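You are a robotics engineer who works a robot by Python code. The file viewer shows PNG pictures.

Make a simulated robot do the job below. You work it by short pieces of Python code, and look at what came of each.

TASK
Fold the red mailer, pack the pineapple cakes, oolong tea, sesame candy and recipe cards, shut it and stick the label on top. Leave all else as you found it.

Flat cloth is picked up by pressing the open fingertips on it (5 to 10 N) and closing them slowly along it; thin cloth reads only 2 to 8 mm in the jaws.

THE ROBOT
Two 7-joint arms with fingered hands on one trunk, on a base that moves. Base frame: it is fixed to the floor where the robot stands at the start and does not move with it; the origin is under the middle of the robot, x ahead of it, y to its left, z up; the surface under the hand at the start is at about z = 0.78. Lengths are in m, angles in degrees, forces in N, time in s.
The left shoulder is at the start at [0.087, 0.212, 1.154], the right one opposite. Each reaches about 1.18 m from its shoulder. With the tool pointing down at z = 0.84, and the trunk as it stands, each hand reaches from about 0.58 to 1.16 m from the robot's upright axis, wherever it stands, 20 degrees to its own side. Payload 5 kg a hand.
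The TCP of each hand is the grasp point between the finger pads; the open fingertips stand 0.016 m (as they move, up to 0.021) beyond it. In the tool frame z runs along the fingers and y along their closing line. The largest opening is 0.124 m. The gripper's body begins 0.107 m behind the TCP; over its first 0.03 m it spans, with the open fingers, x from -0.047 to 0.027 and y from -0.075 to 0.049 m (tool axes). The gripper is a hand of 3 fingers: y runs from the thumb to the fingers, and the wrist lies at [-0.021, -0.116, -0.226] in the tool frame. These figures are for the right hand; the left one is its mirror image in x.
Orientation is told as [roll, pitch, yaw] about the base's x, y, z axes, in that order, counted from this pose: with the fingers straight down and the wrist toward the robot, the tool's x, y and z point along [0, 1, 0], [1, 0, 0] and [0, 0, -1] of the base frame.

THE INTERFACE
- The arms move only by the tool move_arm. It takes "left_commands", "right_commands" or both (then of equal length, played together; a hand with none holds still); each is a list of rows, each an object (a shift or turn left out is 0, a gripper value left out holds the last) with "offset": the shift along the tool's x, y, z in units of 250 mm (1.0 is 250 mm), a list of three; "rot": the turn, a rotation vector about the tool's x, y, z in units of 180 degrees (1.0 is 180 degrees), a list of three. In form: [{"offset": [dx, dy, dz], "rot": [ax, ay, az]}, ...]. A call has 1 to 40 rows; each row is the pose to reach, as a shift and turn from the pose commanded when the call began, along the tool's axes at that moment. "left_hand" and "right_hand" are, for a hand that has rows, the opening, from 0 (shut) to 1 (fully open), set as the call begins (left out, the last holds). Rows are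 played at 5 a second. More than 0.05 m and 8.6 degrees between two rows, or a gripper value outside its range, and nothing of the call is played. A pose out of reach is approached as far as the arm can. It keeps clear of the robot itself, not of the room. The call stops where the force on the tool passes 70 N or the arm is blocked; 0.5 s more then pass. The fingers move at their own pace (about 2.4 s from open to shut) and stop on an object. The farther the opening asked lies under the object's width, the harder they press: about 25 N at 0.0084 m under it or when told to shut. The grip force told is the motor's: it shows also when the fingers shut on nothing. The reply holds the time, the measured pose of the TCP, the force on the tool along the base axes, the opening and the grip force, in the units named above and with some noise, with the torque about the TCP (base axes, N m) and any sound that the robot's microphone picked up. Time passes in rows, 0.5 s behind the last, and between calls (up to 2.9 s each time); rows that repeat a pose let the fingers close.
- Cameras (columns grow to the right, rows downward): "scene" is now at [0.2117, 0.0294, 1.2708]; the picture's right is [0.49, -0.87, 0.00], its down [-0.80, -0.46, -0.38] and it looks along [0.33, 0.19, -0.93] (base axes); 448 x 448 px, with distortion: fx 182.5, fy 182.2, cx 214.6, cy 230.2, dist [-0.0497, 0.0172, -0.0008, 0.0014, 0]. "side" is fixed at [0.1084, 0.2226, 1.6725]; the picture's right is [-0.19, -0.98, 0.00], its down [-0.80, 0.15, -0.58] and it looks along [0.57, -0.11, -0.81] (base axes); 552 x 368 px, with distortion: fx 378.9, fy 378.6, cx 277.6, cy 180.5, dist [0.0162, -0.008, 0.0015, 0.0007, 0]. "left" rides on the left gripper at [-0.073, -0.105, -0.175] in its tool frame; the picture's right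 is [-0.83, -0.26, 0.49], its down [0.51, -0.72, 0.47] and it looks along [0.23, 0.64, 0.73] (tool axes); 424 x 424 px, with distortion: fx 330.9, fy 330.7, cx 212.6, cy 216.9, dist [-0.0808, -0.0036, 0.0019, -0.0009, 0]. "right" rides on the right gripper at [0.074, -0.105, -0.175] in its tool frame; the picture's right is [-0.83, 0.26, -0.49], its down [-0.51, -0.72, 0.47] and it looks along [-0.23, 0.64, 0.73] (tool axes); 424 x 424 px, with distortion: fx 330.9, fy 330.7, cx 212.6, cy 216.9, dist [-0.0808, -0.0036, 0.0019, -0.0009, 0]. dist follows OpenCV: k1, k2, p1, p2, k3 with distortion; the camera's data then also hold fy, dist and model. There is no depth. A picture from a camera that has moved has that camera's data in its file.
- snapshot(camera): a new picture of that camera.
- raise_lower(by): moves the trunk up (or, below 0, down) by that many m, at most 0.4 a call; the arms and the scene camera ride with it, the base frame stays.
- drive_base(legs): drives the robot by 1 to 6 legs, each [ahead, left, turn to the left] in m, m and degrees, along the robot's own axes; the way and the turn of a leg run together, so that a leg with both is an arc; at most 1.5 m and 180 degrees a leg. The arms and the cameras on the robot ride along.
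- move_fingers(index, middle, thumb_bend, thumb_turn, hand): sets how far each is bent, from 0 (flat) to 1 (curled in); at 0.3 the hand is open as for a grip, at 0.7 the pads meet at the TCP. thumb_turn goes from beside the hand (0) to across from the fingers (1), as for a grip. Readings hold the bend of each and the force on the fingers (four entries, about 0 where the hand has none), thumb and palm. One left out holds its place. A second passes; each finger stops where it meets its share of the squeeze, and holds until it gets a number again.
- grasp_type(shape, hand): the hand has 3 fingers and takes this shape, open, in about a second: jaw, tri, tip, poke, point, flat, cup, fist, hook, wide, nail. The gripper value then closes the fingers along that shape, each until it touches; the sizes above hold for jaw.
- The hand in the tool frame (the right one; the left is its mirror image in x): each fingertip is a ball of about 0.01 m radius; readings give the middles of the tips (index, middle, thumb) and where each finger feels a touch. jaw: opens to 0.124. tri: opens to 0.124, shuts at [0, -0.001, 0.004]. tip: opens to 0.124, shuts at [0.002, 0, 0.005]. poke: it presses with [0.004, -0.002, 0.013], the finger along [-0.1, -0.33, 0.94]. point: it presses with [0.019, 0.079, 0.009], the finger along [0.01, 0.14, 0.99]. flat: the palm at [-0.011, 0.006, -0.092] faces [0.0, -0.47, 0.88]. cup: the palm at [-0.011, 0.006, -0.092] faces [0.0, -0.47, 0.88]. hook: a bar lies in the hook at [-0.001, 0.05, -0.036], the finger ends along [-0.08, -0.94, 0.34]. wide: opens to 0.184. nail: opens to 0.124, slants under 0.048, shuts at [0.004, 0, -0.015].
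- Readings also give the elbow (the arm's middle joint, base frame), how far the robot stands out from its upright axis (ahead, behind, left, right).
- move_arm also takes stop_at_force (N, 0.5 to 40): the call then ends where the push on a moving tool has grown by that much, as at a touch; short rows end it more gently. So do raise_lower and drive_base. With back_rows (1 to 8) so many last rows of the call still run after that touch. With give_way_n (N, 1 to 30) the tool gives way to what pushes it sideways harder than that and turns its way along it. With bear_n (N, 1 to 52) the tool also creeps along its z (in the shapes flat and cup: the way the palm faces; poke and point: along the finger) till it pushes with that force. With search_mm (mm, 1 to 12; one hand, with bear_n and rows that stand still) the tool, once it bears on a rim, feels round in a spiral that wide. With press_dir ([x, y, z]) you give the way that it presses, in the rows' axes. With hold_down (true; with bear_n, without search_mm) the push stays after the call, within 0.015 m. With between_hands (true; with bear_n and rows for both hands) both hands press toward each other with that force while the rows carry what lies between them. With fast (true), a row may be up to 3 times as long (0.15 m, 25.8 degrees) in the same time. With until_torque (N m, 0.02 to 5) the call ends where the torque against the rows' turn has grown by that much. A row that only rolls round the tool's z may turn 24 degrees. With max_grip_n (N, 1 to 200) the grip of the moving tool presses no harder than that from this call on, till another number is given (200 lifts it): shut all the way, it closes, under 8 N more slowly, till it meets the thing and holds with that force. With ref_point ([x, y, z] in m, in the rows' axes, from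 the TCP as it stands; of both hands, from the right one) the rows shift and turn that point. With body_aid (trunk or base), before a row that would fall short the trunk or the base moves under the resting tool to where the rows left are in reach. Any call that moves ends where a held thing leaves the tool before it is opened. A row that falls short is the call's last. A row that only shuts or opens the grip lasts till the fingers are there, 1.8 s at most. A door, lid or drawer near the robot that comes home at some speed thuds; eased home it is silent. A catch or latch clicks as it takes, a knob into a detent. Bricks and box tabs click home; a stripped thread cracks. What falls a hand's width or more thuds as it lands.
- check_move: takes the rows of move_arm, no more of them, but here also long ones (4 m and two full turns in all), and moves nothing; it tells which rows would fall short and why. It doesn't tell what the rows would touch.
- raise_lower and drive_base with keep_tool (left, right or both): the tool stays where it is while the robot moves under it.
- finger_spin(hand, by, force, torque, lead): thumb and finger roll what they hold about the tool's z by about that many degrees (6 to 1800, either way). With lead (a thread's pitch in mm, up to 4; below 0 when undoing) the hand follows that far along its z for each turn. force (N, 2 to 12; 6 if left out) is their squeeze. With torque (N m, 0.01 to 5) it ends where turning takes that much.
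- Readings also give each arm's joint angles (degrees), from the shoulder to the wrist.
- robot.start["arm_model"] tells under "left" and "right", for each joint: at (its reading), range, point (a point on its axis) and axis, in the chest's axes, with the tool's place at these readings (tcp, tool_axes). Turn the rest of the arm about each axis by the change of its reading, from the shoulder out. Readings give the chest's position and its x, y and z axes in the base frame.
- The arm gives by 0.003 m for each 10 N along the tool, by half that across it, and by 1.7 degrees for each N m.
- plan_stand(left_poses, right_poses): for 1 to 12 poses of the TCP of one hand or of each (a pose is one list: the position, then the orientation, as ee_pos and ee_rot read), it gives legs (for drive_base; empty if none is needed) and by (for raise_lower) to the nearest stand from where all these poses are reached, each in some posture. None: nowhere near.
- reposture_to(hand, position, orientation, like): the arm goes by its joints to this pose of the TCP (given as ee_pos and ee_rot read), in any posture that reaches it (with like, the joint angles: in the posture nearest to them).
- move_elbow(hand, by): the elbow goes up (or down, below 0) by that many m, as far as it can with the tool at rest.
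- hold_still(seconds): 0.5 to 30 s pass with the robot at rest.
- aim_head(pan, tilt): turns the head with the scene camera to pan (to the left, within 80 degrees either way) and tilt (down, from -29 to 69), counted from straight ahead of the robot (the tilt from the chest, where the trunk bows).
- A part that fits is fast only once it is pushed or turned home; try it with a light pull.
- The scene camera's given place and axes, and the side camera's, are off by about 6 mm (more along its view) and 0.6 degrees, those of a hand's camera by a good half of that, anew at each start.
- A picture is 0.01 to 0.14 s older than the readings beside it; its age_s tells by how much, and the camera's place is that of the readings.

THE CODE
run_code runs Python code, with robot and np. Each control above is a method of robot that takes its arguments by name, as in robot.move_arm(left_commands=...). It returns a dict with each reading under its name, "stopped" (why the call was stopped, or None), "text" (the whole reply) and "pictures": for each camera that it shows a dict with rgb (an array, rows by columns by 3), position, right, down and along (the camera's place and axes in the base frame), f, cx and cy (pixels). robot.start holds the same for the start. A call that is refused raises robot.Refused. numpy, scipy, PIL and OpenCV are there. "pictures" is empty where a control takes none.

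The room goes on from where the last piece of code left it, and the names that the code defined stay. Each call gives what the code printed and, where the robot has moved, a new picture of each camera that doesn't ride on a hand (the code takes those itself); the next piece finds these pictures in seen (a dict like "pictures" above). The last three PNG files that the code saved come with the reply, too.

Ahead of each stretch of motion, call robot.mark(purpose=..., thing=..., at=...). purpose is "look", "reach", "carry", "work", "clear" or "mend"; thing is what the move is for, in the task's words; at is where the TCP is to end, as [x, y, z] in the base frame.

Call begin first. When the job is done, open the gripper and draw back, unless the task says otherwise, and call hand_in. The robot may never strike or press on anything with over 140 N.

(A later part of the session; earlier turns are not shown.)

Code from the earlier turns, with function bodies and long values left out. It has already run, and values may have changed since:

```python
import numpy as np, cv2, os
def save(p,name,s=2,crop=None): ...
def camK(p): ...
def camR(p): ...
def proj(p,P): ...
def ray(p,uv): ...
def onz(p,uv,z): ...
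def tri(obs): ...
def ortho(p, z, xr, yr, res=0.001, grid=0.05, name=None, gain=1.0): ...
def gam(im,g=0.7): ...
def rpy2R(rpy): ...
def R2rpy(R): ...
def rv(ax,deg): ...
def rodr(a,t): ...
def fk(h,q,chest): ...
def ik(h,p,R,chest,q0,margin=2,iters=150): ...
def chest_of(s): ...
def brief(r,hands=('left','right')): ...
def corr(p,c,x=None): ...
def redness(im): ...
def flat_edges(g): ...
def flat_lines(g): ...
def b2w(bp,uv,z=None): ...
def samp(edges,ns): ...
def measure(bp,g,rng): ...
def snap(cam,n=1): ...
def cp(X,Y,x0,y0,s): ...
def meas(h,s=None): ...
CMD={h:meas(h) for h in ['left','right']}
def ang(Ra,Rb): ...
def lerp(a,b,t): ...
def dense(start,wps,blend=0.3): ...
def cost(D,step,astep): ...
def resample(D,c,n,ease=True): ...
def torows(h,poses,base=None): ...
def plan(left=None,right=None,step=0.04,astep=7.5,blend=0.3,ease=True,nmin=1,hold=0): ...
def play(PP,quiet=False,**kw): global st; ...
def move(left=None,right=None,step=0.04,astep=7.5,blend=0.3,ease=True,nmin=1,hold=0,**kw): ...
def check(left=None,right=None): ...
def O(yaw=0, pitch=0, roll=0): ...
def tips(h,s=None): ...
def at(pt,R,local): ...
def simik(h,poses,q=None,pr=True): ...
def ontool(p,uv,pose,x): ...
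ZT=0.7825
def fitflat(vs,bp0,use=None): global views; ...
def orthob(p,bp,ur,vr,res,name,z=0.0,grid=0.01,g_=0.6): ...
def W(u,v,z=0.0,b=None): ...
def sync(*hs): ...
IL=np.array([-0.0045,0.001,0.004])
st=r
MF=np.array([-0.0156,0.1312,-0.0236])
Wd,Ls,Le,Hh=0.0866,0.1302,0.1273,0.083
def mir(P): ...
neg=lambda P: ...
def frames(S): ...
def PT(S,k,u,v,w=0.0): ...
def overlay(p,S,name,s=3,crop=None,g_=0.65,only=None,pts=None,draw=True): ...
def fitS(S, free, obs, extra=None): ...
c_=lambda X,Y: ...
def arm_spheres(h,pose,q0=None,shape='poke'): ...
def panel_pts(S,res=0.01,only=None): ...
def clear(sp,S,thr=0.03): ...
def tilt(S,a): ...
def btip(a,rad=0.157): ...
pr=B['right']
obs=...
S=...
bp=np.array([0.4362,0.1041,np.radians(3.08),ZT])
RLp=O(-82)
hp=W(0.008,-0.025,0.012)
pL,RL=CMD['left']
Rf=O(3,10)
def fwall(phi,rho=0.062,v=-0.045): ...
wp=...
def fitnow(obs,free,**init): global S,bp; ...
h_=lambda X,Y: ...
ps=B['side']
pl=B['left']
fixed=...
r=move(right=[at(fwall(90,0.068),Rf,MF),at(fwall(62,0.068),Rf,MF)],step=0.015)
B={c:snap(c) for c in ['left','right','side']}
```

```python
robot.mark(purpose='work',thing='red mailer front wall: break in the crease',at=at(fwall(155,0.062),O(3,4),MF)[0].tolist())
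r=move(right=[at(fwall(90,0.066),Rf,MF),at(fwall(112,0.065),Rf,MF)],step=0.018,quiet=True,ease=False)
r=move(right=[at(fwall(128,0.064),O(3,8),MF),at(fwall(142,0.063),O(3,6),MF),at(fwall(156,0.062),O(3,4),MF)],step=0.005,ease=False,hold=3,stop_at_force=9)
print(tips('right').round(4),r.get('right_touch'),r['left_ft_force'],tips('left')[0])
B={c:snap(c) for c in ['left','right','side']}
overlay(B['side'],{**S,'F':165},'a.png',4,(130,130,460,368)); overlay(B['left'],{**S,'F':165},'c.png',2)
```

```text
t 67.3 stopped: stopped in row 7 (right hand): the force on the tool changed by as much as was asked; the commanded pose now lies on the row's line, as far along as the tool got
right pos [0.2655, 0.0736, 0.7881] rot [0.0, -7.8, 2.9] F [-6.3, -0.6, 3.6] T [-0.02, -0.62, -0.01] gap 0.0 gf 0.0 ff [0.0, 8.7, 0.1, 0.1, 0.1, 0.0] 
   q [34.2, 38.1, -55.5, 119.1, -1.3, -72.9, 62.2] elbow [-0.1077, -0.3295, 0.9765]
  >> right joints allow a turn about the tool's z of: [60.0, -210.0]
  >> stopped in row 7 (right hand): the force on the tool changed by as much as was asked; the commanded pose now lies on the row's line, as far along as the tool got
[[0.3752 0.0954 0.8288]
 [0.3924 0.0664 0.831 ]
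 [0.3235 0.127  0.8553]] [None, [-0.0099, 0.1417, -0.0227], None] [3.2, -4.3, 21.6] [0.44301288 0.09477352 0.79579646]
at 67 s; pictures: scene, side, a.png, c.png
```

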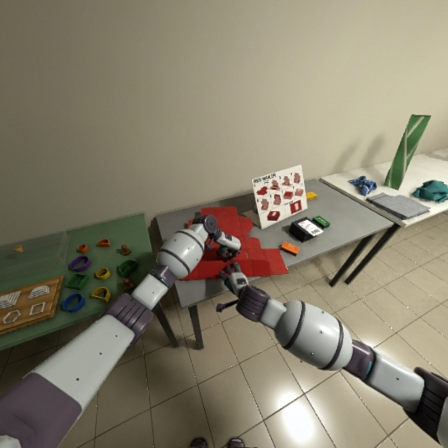

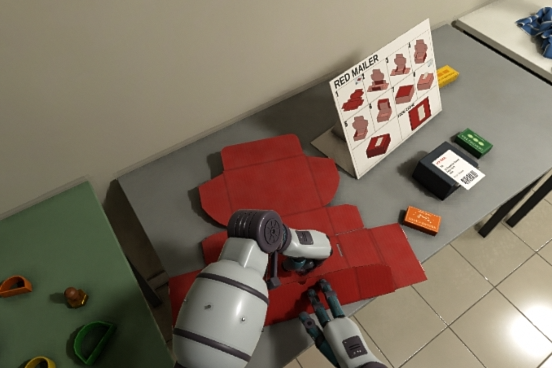

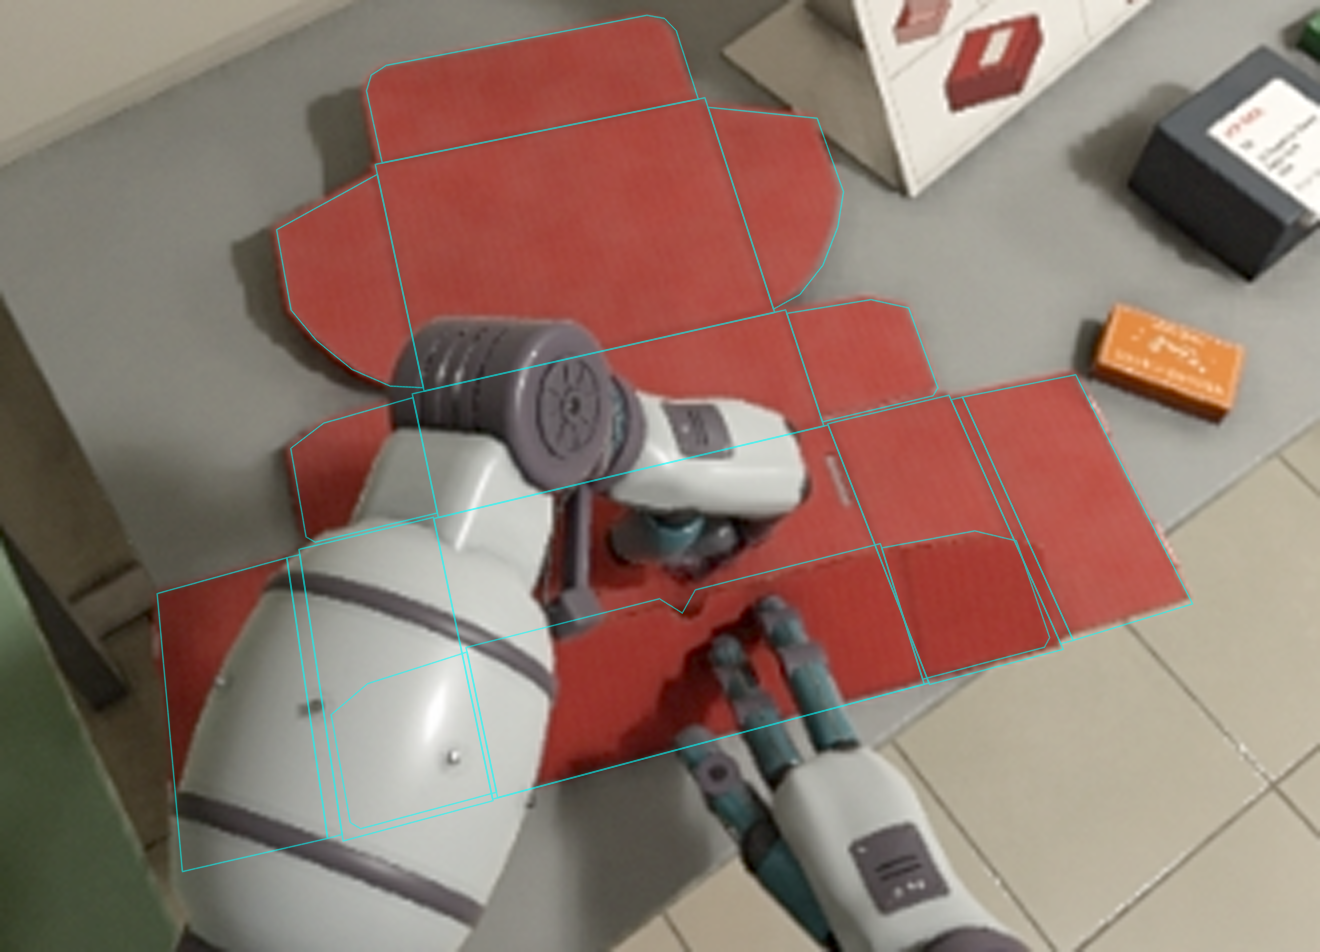

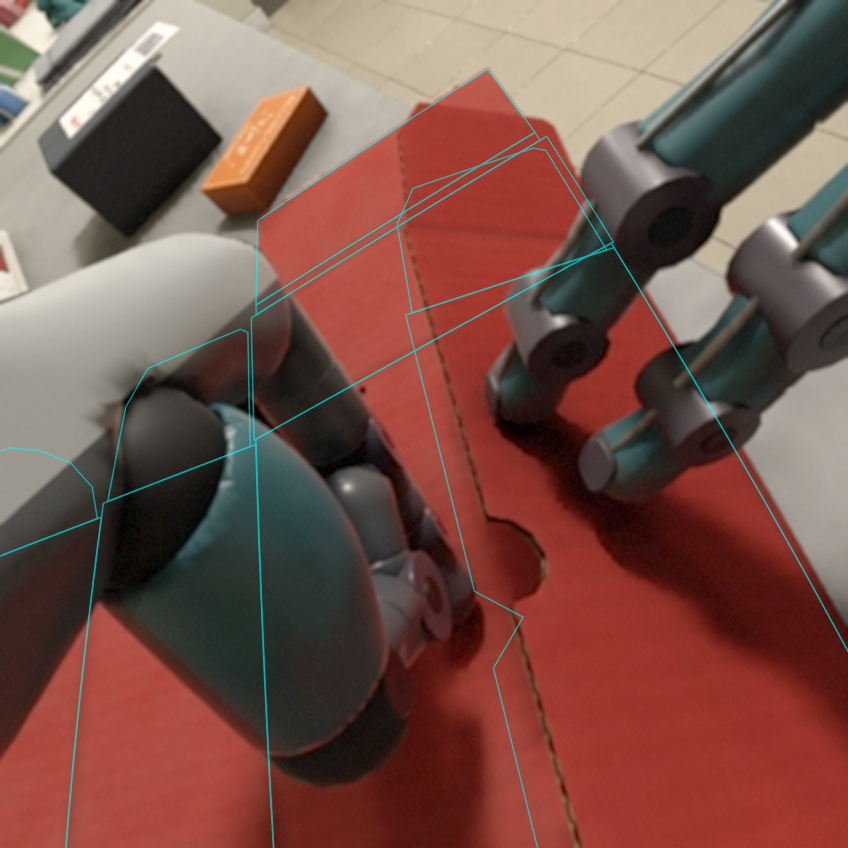

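```python
ps=B['side']; pl=B['left']
fixed=[(ps,c_(1080,378),'IR',(0.081,-0.3015)),(ps,c_(1191,603),'IR',(-0.081,-0.3015)),(ps,c_(158,595),'IL',(0.081,0.3015)),(ps,c_(837,481),'base',(0.0465,-0.1235)),(ps,c_(813,116),'WR',(0.305,-0.1935)),(ps,c_(275,231),'WL',(0.305,0.1935)),(ps,c_(909,307),'eBR',(0.152,-0.209)),(ps,c_(289,447),'eBL',(0.152,0.209))]
fitnow(fixed+[(pl,h_(486,518),'F',(-Wd-Hh,-0.011)),(pl,h_(514,610),'F',(-Wd-Hh,0.011)),(pl,h_(574,845),'F',(-Wd-Hh,0),(-Wd-Hh,0.1)),(pl,h_(418,104),'eFR',(-0.152,-0.209))],['x','y','yaw','F','B'])
robot.mark(purpose='clear',thing='red mailer front wall',at=at(fwall(50,0.10),Rf,MF)[0].tolist())
r=move(right=[at(fwall(110,0.068),Rf,MF),at(fwall(75,0.072),Rf,MF),at(fwall(48,0.095),Rf,MF)],step=0.018)
B={c:snap(c) for c in ['left','right','side']}
overlay(B['side'],{**S,'F':80},'a.png',4,(130,130,460,368)); overlay(B['left'],{**S,'F':80},'c.png',2)
```

```text
{'x': 0.4342, 'y': 0.1135, 'yaw': 2.6987, 'F': 134.544, 'B': 10.2901} res [-1.5 -0.1 -0.5  1.3 -1.2 -1.6 -0.2  0.6  1.1  1.   0.3 -0.9 -0.5  0.7
 -0.2 -0.5  0.8 -0.2 -0.8 -0.3  0.5 -1.1  6.6]
t 70.1 stopped: None
right pos [0.163, 0.0687, 0.8082] rot [0.1, -8.1, 3.3] F [-0.1, -0.4, 0.2] T [-0.01, 0.01, -0.01] gap 0.0 gf 0.1 ff [0.1, 0.0, 0.0, 0.0, 0.1, 0.0] 
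   q [26.5, 42.6, -57.4, 131.7, -8.5, -78.4, 65.8] elbow [-0.1632, -0.3631, 0.9823]
  >> right joints allow a turn about the tool's z of: [80.0, -300.0]
at 70 s; pictures: scene, side, a.png, c.png
```

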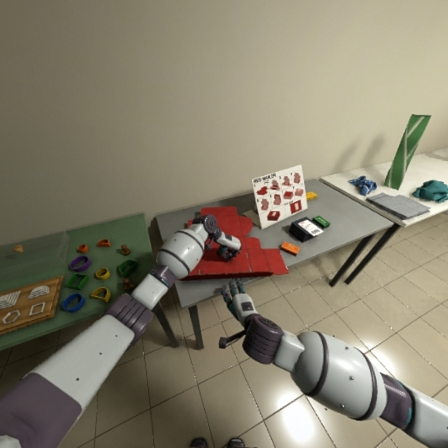

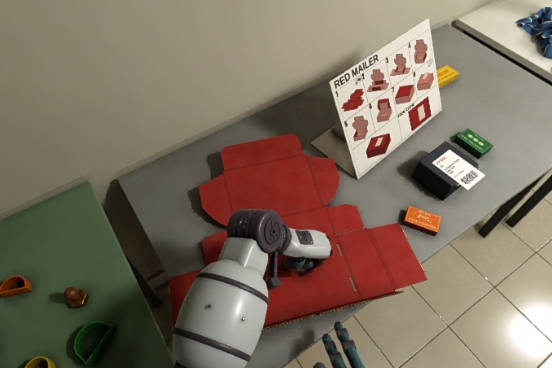

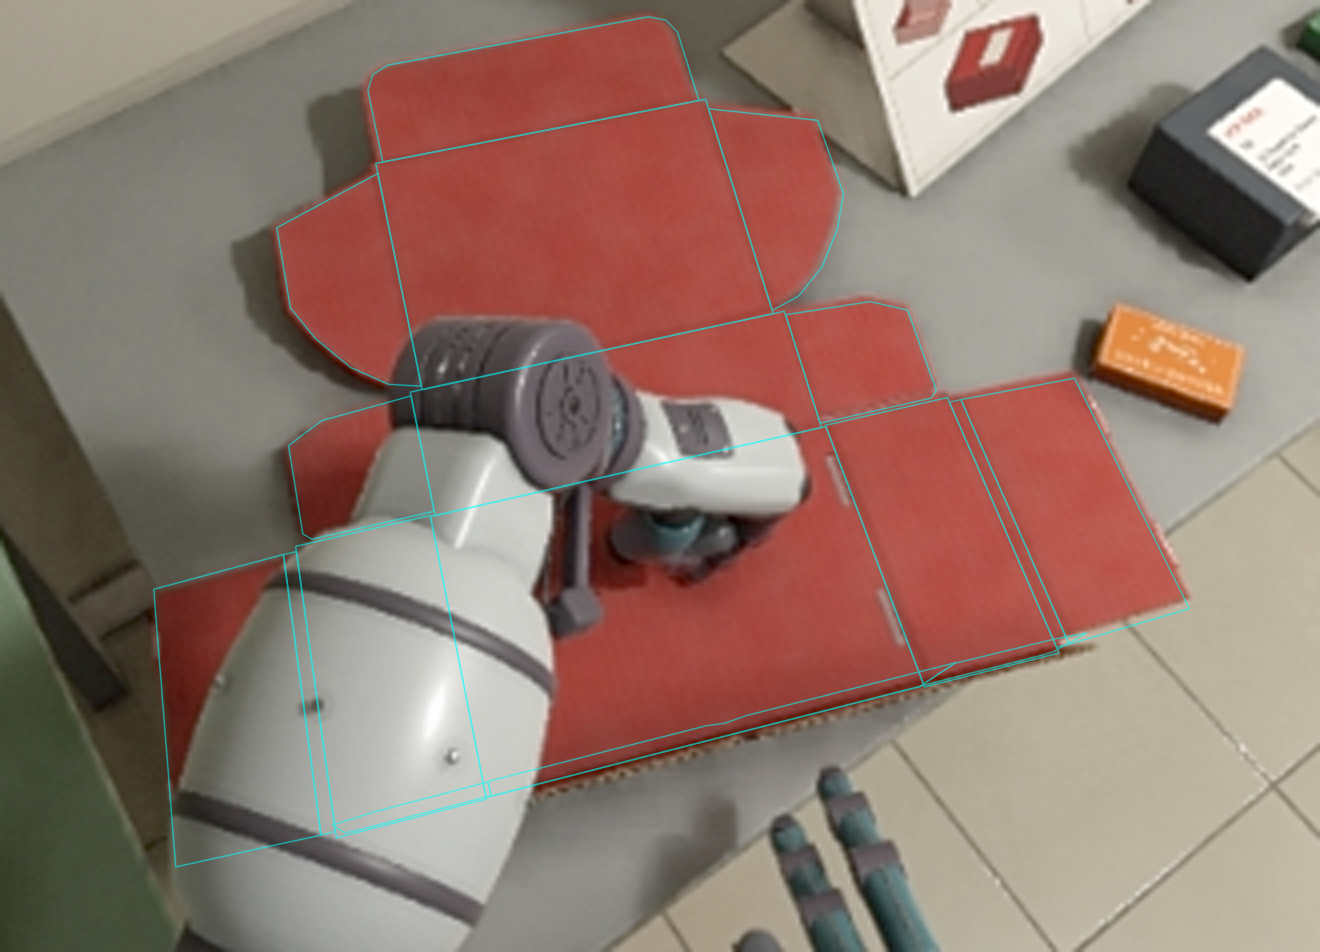

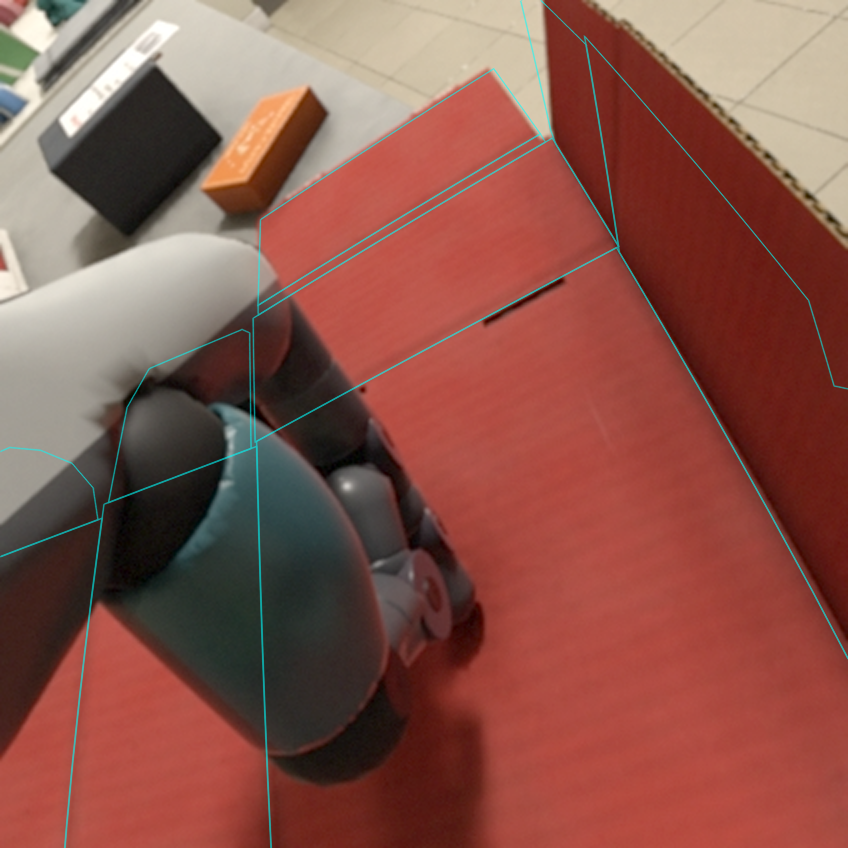

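```python
ps=B['side']; pl=B['left']
fitnow(fixed+[(ps,c_(890,617),'base',(-0.0465,-0.1235)),(pl,h_(620,22),'F',(-Wd-Hh,-Le)),(pl,h_(840,238),'F',(-Wd-Hh,0),(-Wd-Hh,0.1)),(pl,h_(524,302),'base',(-0.0465,-0.1235)),(ps,c_(540,797),'F',(-Wd-Hh,0),(-Wd-Hh,0.1))],['x','y','yaw','F','B'],F=71)
ML=MF*[-1,1,1]; IFR=np.array([0.0162,0.1152,-0.0253]); IFL=IFR*[-1,1,1]
sync(); yb=S['yaw']; pL,RL=CMD['left']
RLf=O(yb-86,10); RRf=O(yb+5,0); back=np.array([-0.11,0,0])
Lw=[(pL+[0,0.015,0.09],RL),at(W(0.285,0.235,0.135)+back,RLf,ML)]
Rw=[at((0.29,0.06,0.89),Rf,MF),at(W(0.03,-0.01,0.11)+back,RRf,MF)]
robot.mark(purpose='reach',thing='red mailer lid wing and base',at=at(W(0.30,0.215,0.012),RLf,ML)[0].tolist())
check(Lw,Rw)
r=move(Lw,Rw)
r=robot.grasp_type(shape='flat',hand='left'); st=r
r=robot.drive_base(legs=[[0.11,0,0]]); st=r; brief(r); sync(); print(r['robot x, y, heading'],r['left_fingertips'])
B={c:snap(c) for c in ['left','right','side']}
overlay(B['side'],S,'a.png',4,(130,100,460,368)); overlay(B['left'],S,'b.png',2); overlay(B['right'],S,'c.png',2)
```

```text
{'x': 0.4336, 'y': 0.1115, 'yaw': 3.2194, 'F': 71.645, 'B': 10.7791} res [-1.3 -0.8  0.1  0.2 -0.5 -0.3  0.4  0.4  0.8  0.4  0.1 -0.4 -0.3  0.2
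  0.1  0.3  0.5  1.  -0.3 -1.1  0.1 -0.2  1.5  0. ]
left : every row is in reach
left fingertips at the last pose, as now bent (base frame): [[0.557, 0.497, 0.858], [0.577, 0.503, 0.913], [0.555, 0.498, 0.906]]
right : every row is in reach
right fingertips at the last pose, as now bent (base frame): [[0.334, 0.133, 0.896], [0.355, 0.104, 0.894], [0.284, 0.161, 0.928]]
!! off target left [-0.0005  0.0025 -0.0155] 0.5
t 74.0 stopped: None
left pos [0.5632, 0.4867, 0.856] rot [-0.1, -10.1, -83.2] F [0.1, 0.5, 0.1] T [-0.05, -0.02, 0.03] gap 0.0 gf 0.1 ff [0.0, 0.0, 0.0, 0.1, 0.1, 0.0] 
   q [82.1, 18.5, -19.1, 8.2, 71.7, -87.4, -106.9] elbow [0.1673, 0.5065, 1.1988]
right pos [0.2235, 0.099, 0.8718] rot [0.2, 0.0, 8.3] F [0.7, 0.2, 0.5] T [0.03, 0.01, -0.03] gap 0.0 gf 0.0 ff [0.0, 0.0, 0.0, 0.0, 0.2, 0.0] 
   q [39.0, 36.9, -53.4, 128.7, 12.3, -86.9, 55.1] elbow [-0.0733, -0.324, 0.9874]
  >> left hand out of reach, approached as far as the arm can: row 13 (row 13: the arm is stretched; short by 0.003 m and 0.0 degrees)
  >> left joints allow a turn about the tool's z of: [0.0, 0.0]
  >> right joints allow a turn about the tool's z of: [40.0, -250.0]
t 80.0 stopped: None
left pos [0.6735, 0.4849, 0.8554] rot [-0.1, -9.9, -83.2] F [0.2, 0.5, 0.2] T [-0.01, 0.0, 0.03] gap 0.0001 gf 0.1 ff [0.1, 0.1, 0.0, 0.0, 0.0, 0.0] 
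   q [82.1, 18.5, -19.1, 8.3, 71.6, -87.4, -106.9] elbow [0.283, 0.5078, 1.1995]
right pos [0.3339, 0.0998, 0.8706] rot [0.1, 0.0, 8.2] F [-0.6, -0.2, -0.2] T [-0.01, 0.02, 0.0] gap 0.0 gf 0.0 ff [0.0, 0.0, 0.0, 0.0, 0.0, 0.0] 
   q [39.0, 36.9, -53.5, 128.7, 12.3, -86.9, 55.1] elbow [0.0322, -0.3244, 0.9864]
[-0.187, 0.1489, 0.5] [[-0.0162, 0.1186, -0.0305], [0.0157, 0.1308, -0.024], [-0.0509, 0.069, -0.0583]]
at 80 s; pictures: scene, side, a.png, b.png, c.png
```

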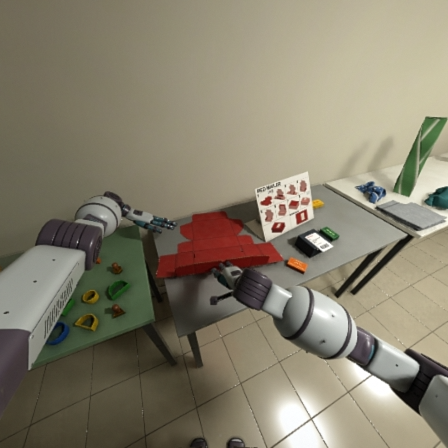

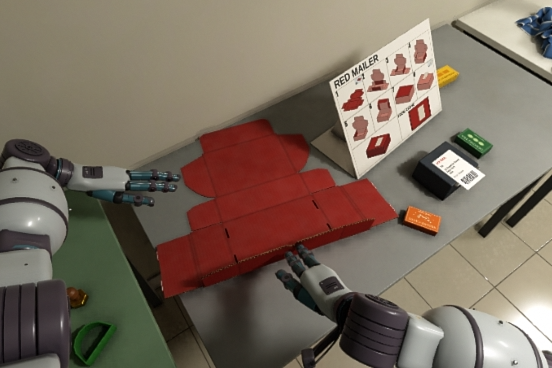

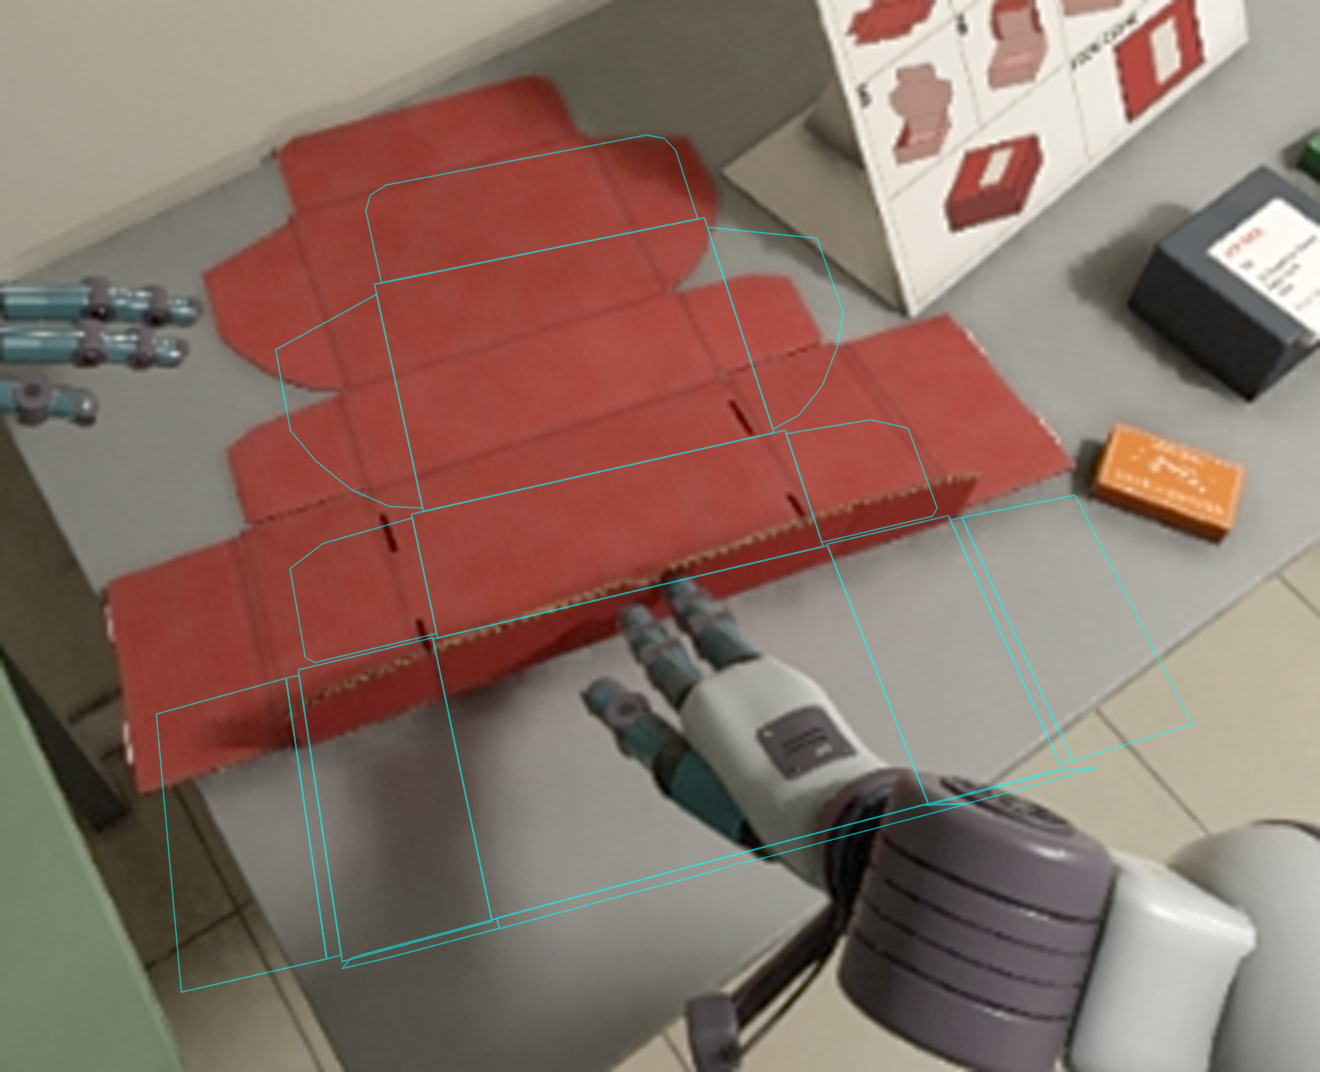

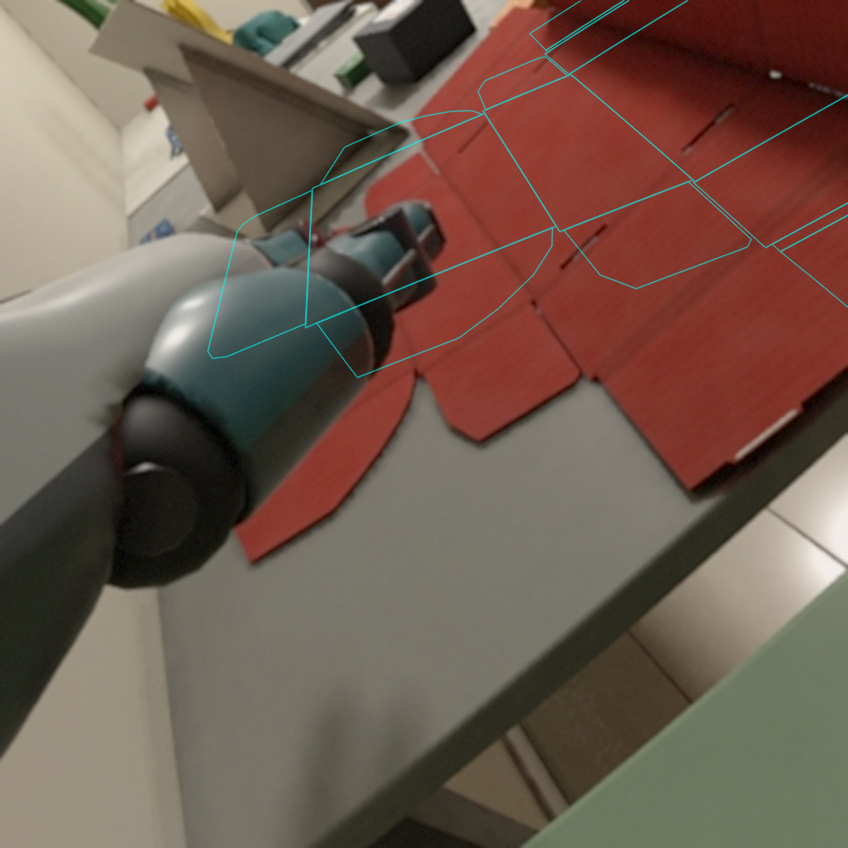

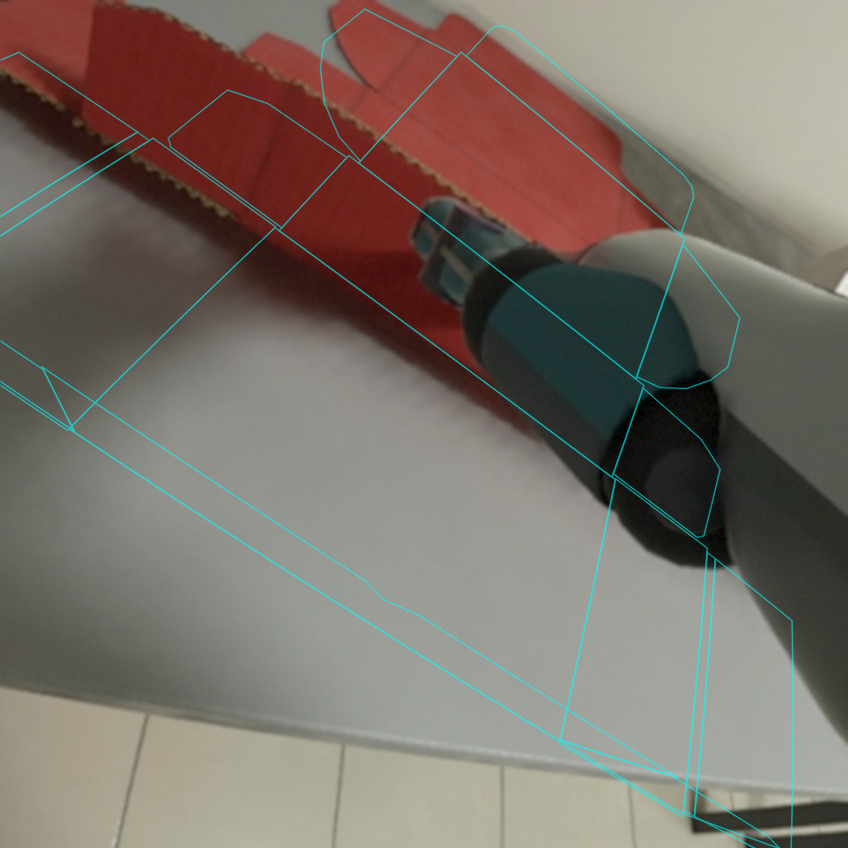

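```python
ps=B['side']; pl=B['left']; pr=B['right']; d_=lambda X,Y:cp(X,Y,130,100,4)
obs=[(ps,d_(947,314),'IR',(0.081,-0.3015)),(ps,d_(1076,464),'IR',(-0.081,-0.3015)),(ps,d_(108,582),'IL',(0.081,0.3015)),(ps,d_(141,792),'IL',(-0.081,0.3015)),
(ps,d_(741,417),'base',(0.0465,-0.1235)),(ps,d_(388,532),'base',(0.0465,0.1235)),(ps,d_(203,274),'WL',(0.305,0.1935)),(ps,d_(686,138),'WR',(0.305,-0.1935)),(ps,d_(228,450),'eBL',(0.152,0.209)),(ps,d_(790,279),'eBR',(0.152,-0.209)),
(ps,d_(978,476),'eFR',(-0.152,-0.209)),(ps,d_(655,578),'F',(-Wd-Hh+0.011,0)),
(pl,h_(692,490),'IL',(0.081,0.3015)),(pl,h_(480,442),'eBL',(0.152,0.209)),(pl,h_(252,562),'WL',(0.305,0.1935)),(pl,h_(708,128),'base',(-0.0465,0.1235)),(pl,h_(583,246),'base',(0.0465,0.1235)),(pr,h_(97,3),'eFL',(-0.152,0.209)),(pr,h_(400,160),'F',(-Wd-Hh,0),(-Wd-Hh,0.1))]
S=fitS({**S,'x':0.57,'y':0.16,'pit':12,'z':0.80},['x','y','z','yaw','pit','rol','F','B'],obs,extra=lambda s:[(PT(s,'Tk',0.4155,0)[2]-ZT)*500,(PT(s,'base',Wd,0)[2]-ZT)*500])
for k,u,v in [('base',Wd,0),('F',-Wd-Hh,0),('IR',0.081,-0.3015),('IR',-0.081,-0.3015),('IL',-0.081,0.3015),('IL',0.081,0.3015),('Tk',0.41,0.109),('WL',0.305,0.1935)]: print(k,u,v,PT(S,k,u,v).round(3))
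print(tips('right').round(3),tips('left').round(3),st['right_finger forces'])
overlay(B['side'],S,'a.png',4,(130,100,460,368)); overlay(B['left'],S,'b.png',2)
```

```text
{'x': 0.5621, 'y': 0.1345, 'z': 0.8012, 'yaw': 9.3661, 'pit': 13.1962, 'rol': -0.2032, 'F': 69.7949, 'B': 13.357} res [-0.3 -0.1 -0.3  0.2  0.   0.7 -0.2  0.8 -0.5  0.5  0.4  0.5 -0.4  1.
  0.3  0.3 -0.3  0.5 -0.7 -0.3  0.1 -0.4 -1.1  1.7 -0.7  0.  -0.4 -0.6
  0.1 -0.4 -0.4 -0.7 -0.3  0.7 -0.2  0.6 -0.8 -0.1 -0.5]
base 0.0866 0 [0.645 0.148 0.781]
F -0.1696 0 [0.469 0.119 0.903]
IR 0.081 -0.3015 [ 0.689 -0.15   0.784]
IR -0.081 -0.3015 [ 0.534 -0.176  0.821]
IL -0.081 0.3015 [0.435 0.419 0.819]
IL 0.081 0.3015 [0.591 0.445 0.782]
Tk 0.41 0.109 [0.947 0.309 0.782]
WL 0.305 0.1935 [0.829 0.375 0.781]
[[0.446 0.132 0.896]
 [0.461 0.104 0.888]
 [0.395 0.159 0.929]] [[0.671 0.372 0.906]
 [0.704 0.363 0.902]
 [0.63  0.421 0.925]] [0.0, 0.0, 0.0, 0.0, 0.0, 0.0]
at 80 s; pictures: a.png, b.png
```

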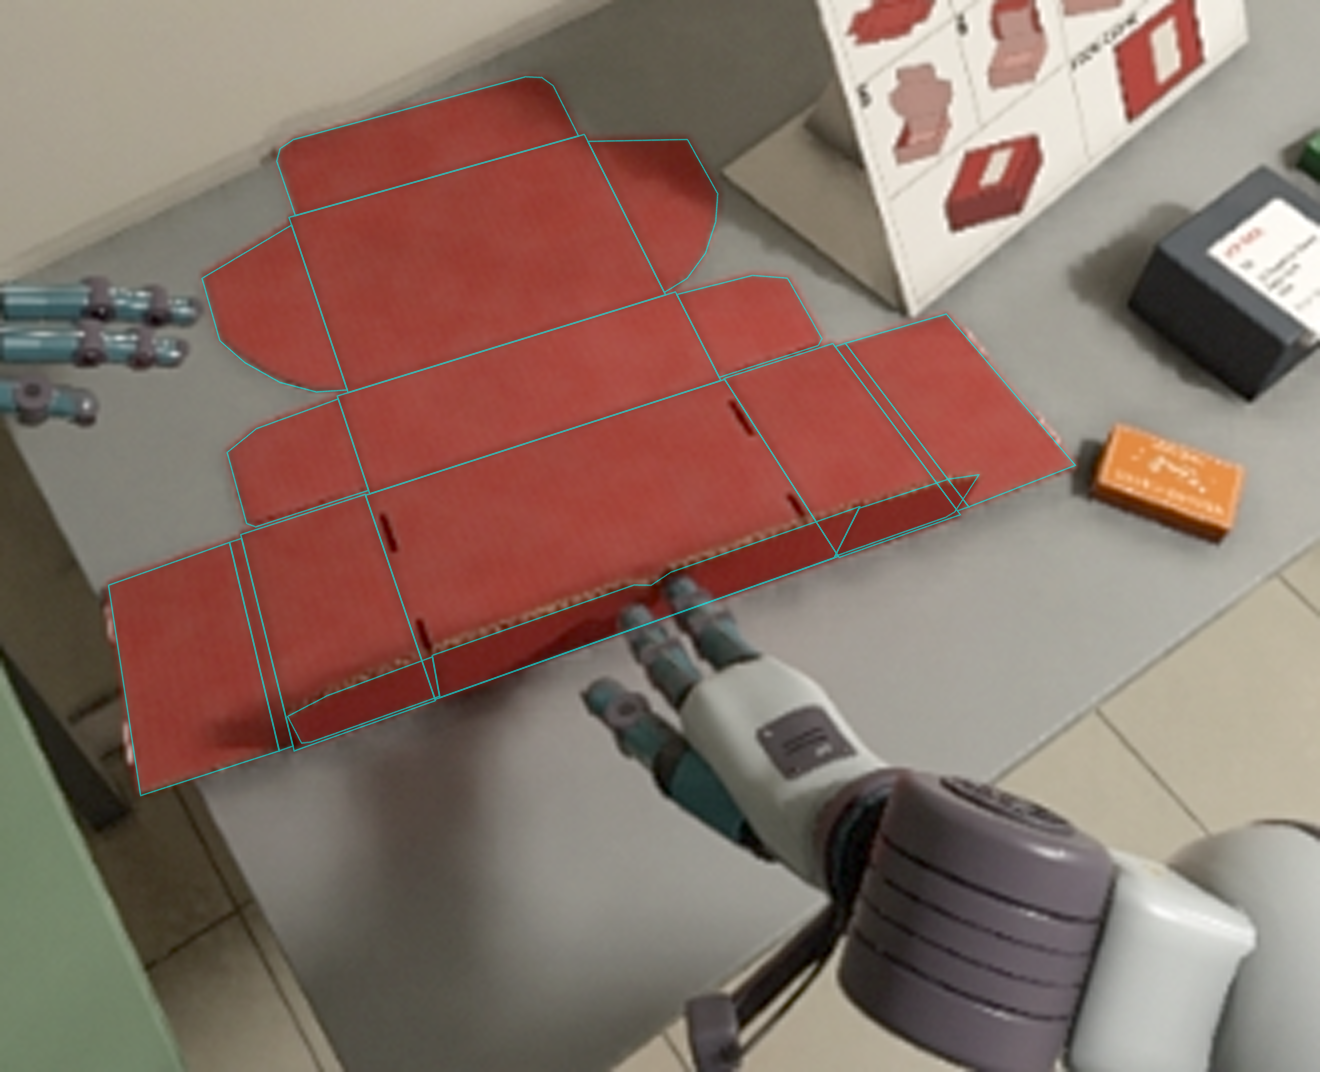

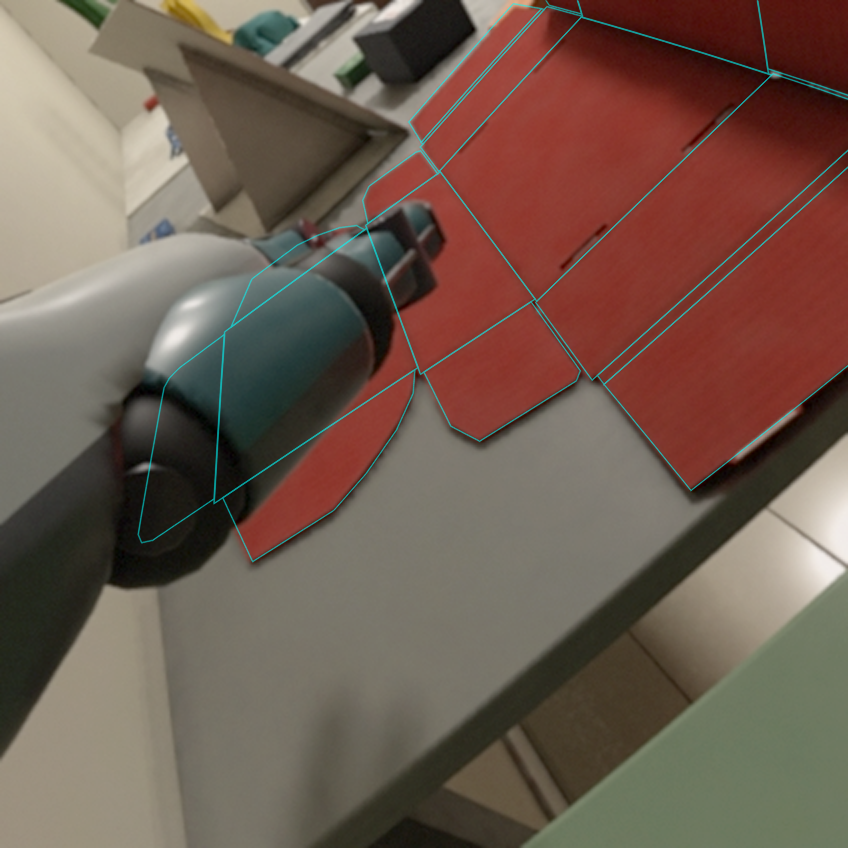

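```python
print('orange bottom',onz(ps,[d_(1092,497),d_(1220,541)],0.780).round(4))
print('orange top',onz(ps,[d_(1115,425),d_(1244,463),d_(1227,527),d_(1096,484)],0.808).round(4))
S0=dict(S)
def moved(S,dx,dy,dyaw):
    s=dict(S); s['x']+=dx; s['y']+=dy; s['yaw']+=dyaw; return s
steps=[(-0.065,0.002,-4.0),(-0.135,-0.026,-9.4)]
for t in np.linspace(0,1,7):
    a=np.array(steps[0])*min(1,2*t)+(np.array(steps[1])-steps[0])*max(0,2*t-1); s=moved(S0,*a)
    l=PT(s,'IL',-0.081,0.3015)
    print(a.round(3),'Rfar',PT(s,'IR',0.081,-0.305).round(3),'Rnear',PT(s,'IR',-0.081,-0.305).round(3),'green gap',round(0.388+0.422*(l[0]-0.2566)-l[1],3),'wing',PT(s,'WR',0.305,-0.1935).round(3))
def gpose(s): return (PT(s,'F',-Wd-0.045,-0.04,-0.0012),O(s['yaw'],90-s['F']-s['pit']))
gp=gpose(S0); print(gp[0])
robot.mark(purpose='mend',thing='red mailer front wall: grip it',at=gp[0].tolist())
pR,RR=CMD['right']
Lw=[at((0.715,0.375,0.88),O(-60,10),ML)]
r=move(Lw,[(pR+[0.01,0,0.04],RR),(gp[0]+[-0.03,0,0.085],gp[1])],step=0.03)
r=robot.grasp_type(shape='jaw',hand='right'); st=r
r=move(right=[(gp[0]+[-0.008,0,0.05],gp[1]),gp],step=0.012,right_hand=0.45)
print(tips('right').round(3))
B={c:snap(c) for c in ['right','side']}
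overlay(B['side'],S,'a.png',4,(130,100,460,368)); overlay(B['right'],S,'b.png',2)
```

```text
orange bottom [[ 0.5288 -0.1968  0.78  ]
 [ 0.482  -0.2655  0.78  ]]
orange top [[ 0.5638 -0.2193  0.808 ]
 [ 0.5202 -0.29    0.808 ]
 [ 0.4785 -0.2587  0.808 ]
 [ 0.5239 -0.1897  0.808 ]]
[-0.  0. -0.] Rfar [ 0.69  -0.154  0.784] Rnear [ 0.534 -0.179  0.821] green gap 0.044 wing [ 0.892 -0.007  0.783]
[-2.200e-02  1.000e-03 -1.333e+00] Rfar [ 0.661 -0.156  0.784] Rnear [ 0.505 -0.178  0.821] green gap 0.034 wing [ 0.867 -0.014  0.783]
[-4.300e-02  1.000e-03 -2.667e+00] Rfar [ 0.633 -0.158  0.784] Rnear [ 0.476 -0.176  0.821] green gap 0.025 wing [ 0.842 -0.021  0.783]
[-6.5e-02  2.0e-03 -4.0e+00] Rfar [ 0.604 -0.16   0.784] Rnear [ 0.447 -0.175  0.821] green gap 0.015 wing [ 0.817 -0.028  0.783]
[-0.088 -0.007 -5.8  ] Rfar [ 0.572 -0.172  0.784] Rnear [ 0.414 -0.182  0.821] green gap 0.015 wing [ 0.788 -0.047  0.783]
[-0.112 -0.017 -7.6  ] Rfar [ 0.539 -0.185  0.784] Rnear [ 0.381 -0.189  0.821] green gap 0.016 wing [ 0.759 -0.066  0.783]
[-0.135 -0.026 -9.4  ] Rfar [ 0.506 -0.197  0.784] Rnear [ 0.348 -0.196  0.821] green gap 0.017 wing [ 0.73  -0.085  0.783]
[0.4788444  0.08035779 0.86561983]
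t 82.2 stopped: None
left pos [0.6397, 0.477, 0.8335] rot [-0.1, -9.9, -60.0] F [-0.5, 0.1, -0.4] T [0.02, -0.02, -0.03] gap 0.0001 gf 0.0 ff [0.0, 0.1, 0.0, 0.0, 0.0, 0.0] 
   q [53.7, 26.2, -12.3, 58.3, 71.1, -75.5, -68.1] elbow [0.1406, 0.5679, 1.027]
right pos [0.4487, 0.0801, 0.9515] rot [-0.1, -6.6, 9.4] F [-0.1, 0.7, 0.8] T [0.01, 0.0, -0.01] gap 0.0 gf 0.0 ff [0.0, 0.0, 0.0, 0.2, 0.0, 0.1] 
   q [48.1, 36.1, -47.5, 122.4, 18.8, -83.0, 48.2] elbow [0.0931, -0.3197, 1.0174]
  >> left joints allow a turn about the tool's z of: [50.0, -220.0]
  >> right joints allow a turn about the tool's z of: [50.0, -240.0]
t 85.6 stopped: None
right pos [0.4798, 0.0818, 0.8638] rot [-0.1, -6.6, 9.4] F [-0.6, 0.1, -0.9] T [0.01, -0.03, -0.01] gap 0.0549 gf 0.0 ff [0.0, 0.1, 0.0, 0.0, 0.0, 0.0] 
   q [45.1, 34.7, -50.2, 112.7, 14.3, -72.5, 47.8] elbow [0.0746, -0.3108, 1.003]
  >> right joints allow a turn about the tool's z of: [110.0, -230.0]
[[0.515 0.096 0.863]
 [0.519 0.073 0.863]
 [0.443 0.076 0.855]]
at 86 s; pictures: scene, side, a.png, b.png
```

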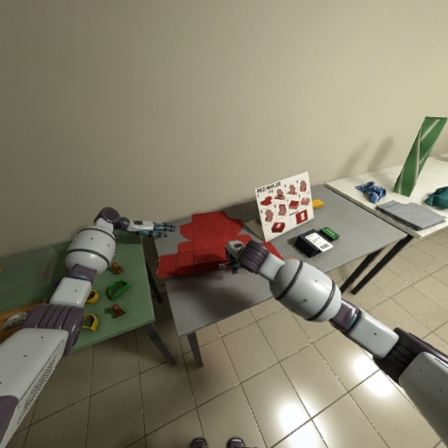

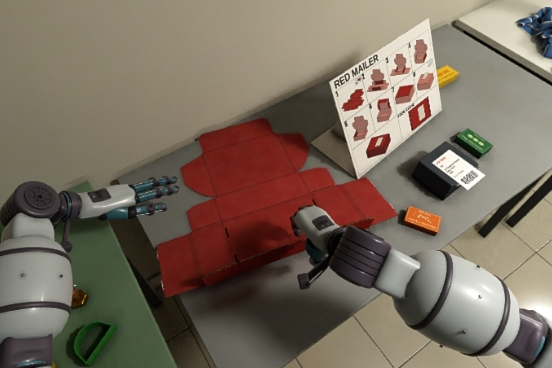

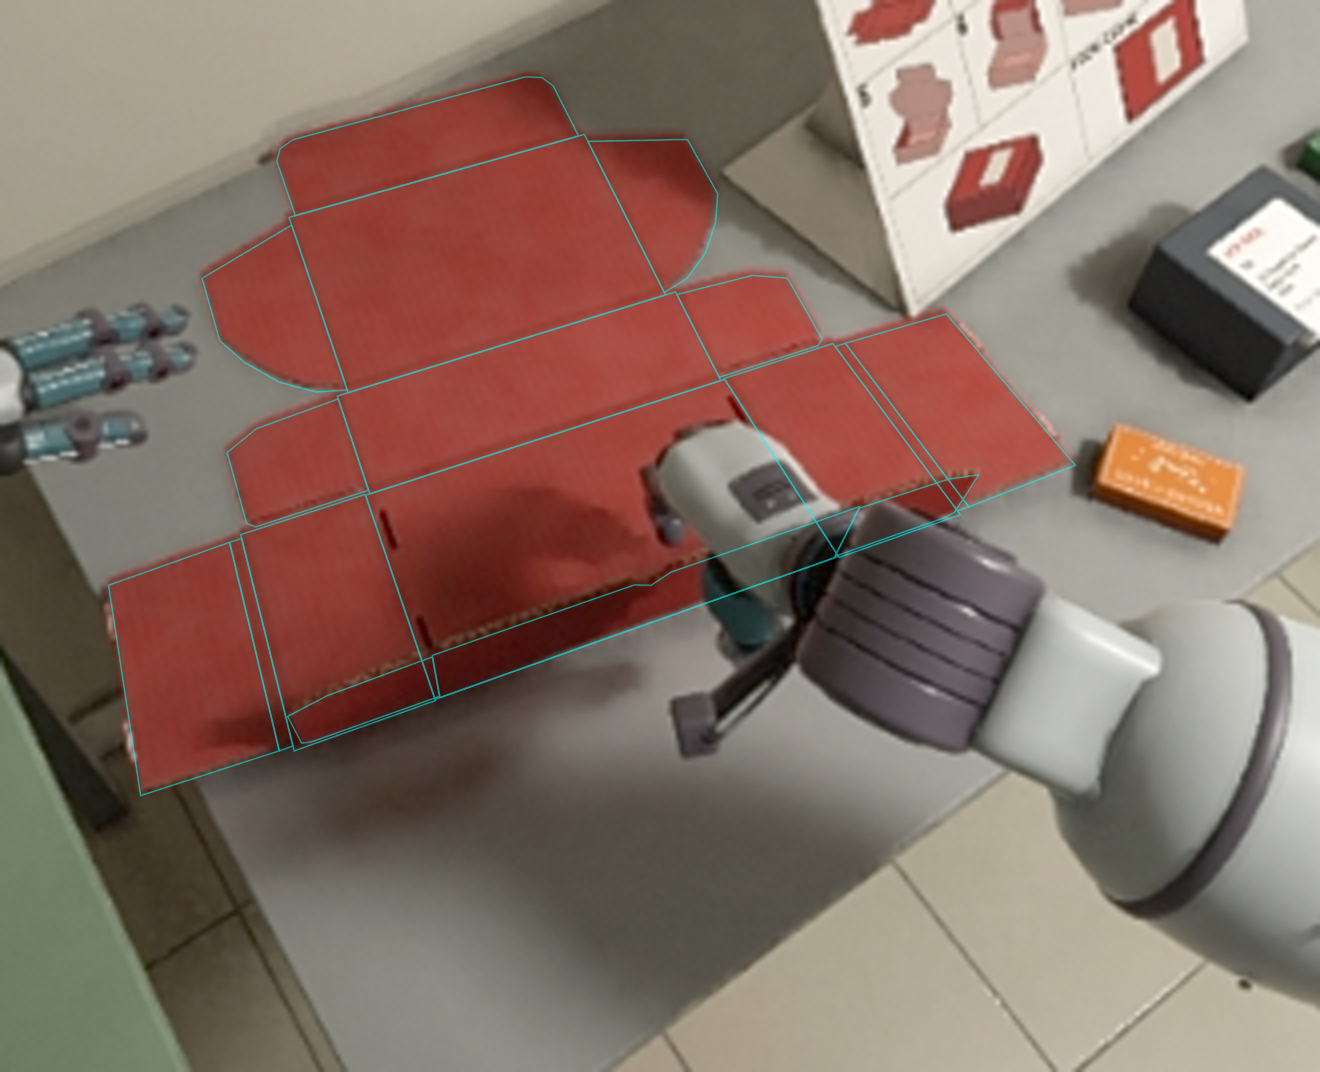

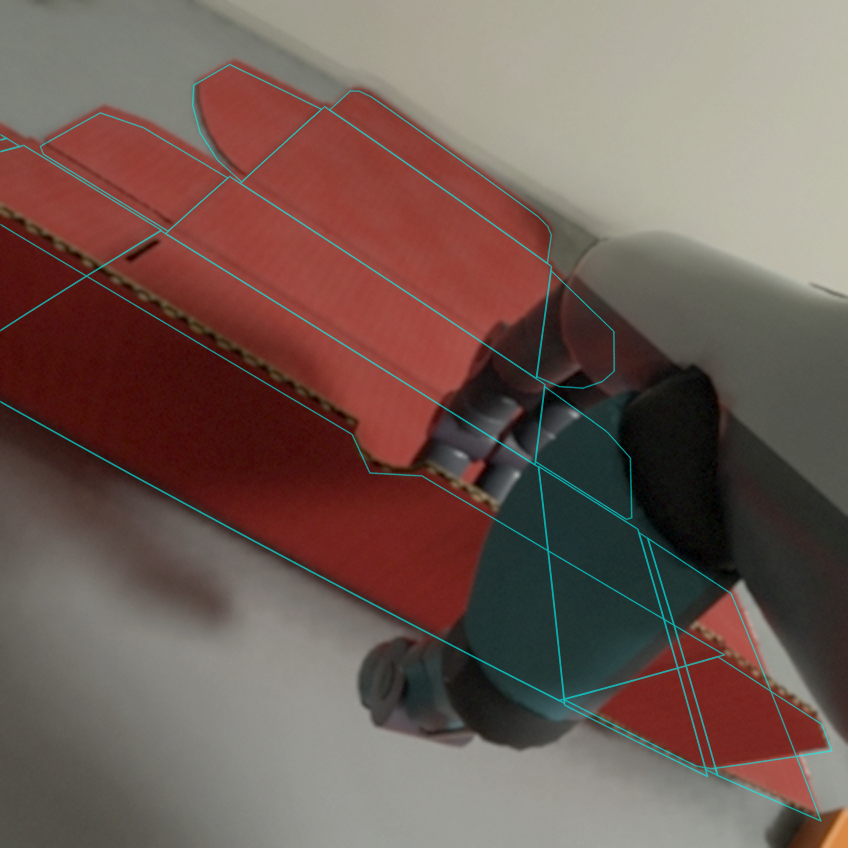

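```python
r=play({'right':[CMD['right']]},right_hand=0.0,max_grip_n=15); print(tips('right').round(3),r.get('right_touch'))
wp=[gpose(moved(S0,*a)) for a in [(-0.06,0.002,-3.6),(-0.11,-0.009,-7.2),(-0.138,-0.024,-9.4)]]
robot.mark(purpose='mend',thing='red mailer: draw it back into place',at=wp[-1][0].tolist())
r=move(right=wp,step=0.014,hold=1)
S=moved(S0,-0.138,-0.024,-9.4)
B={c:snap(c) for c in ['right','side','left']}
overlay(B['side'],S,'a.png',4,(130,100,460,368)); overlay(B['left'],S,'b.png',2); overlay(B['right'],S,'c.png',2)
```

```text
t 88.1 stopped: None
right pos [0.4801, 0.0817, 0.8639] rot [-0.1, -6.6, 9.4] F [-0.4, 0.0, 0.6] T [0.03, -0.01, -0.09] gap 0.0002 gf 15.4 ff [8.7, 1.1, 0.0, 0.0, 9.2, 0.0] 
   q [45.1, 34.7, -50.2, 112.7, 14.2, -72.4, 47.8] elbow [0.0746, -0.3108, 1.003]
  >> right joints allow a turn about the tool's z of: [110.0, -230.0]
[[0.485 0.091 0.86 ]
 [0.489 0.068 0.861]
 [0.467 0.08  0.859]] [[0.0093, -0.0005, 0.006], [-0.0163, -0.0017, 0.0051], [0.0003, -0.0046, 0.0016]]
t 91.0 stopped: None
right pos [0.3325, 0.0718, 0.8676] rot [0.3, -7.2, -0.2] F [-0.4, 0.4, 0.0] T [-0.03, -0.04, -0.02] gap 0.0001 gf 15.2 ff [9.8, 4.0, 0.0, 0.0, 13.5, 0.0] 
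   q [32.8, 38.3, -51.7, 131.3, -0.3, -86.1, 61.5] elbow [-0.0082, -0.3346, 0.9745]
  >> right joints allow a turn about the tool's z of: [100.0, -290.0]
at 91 s; pictures: scene, side, a.png, b.png, c.png
```

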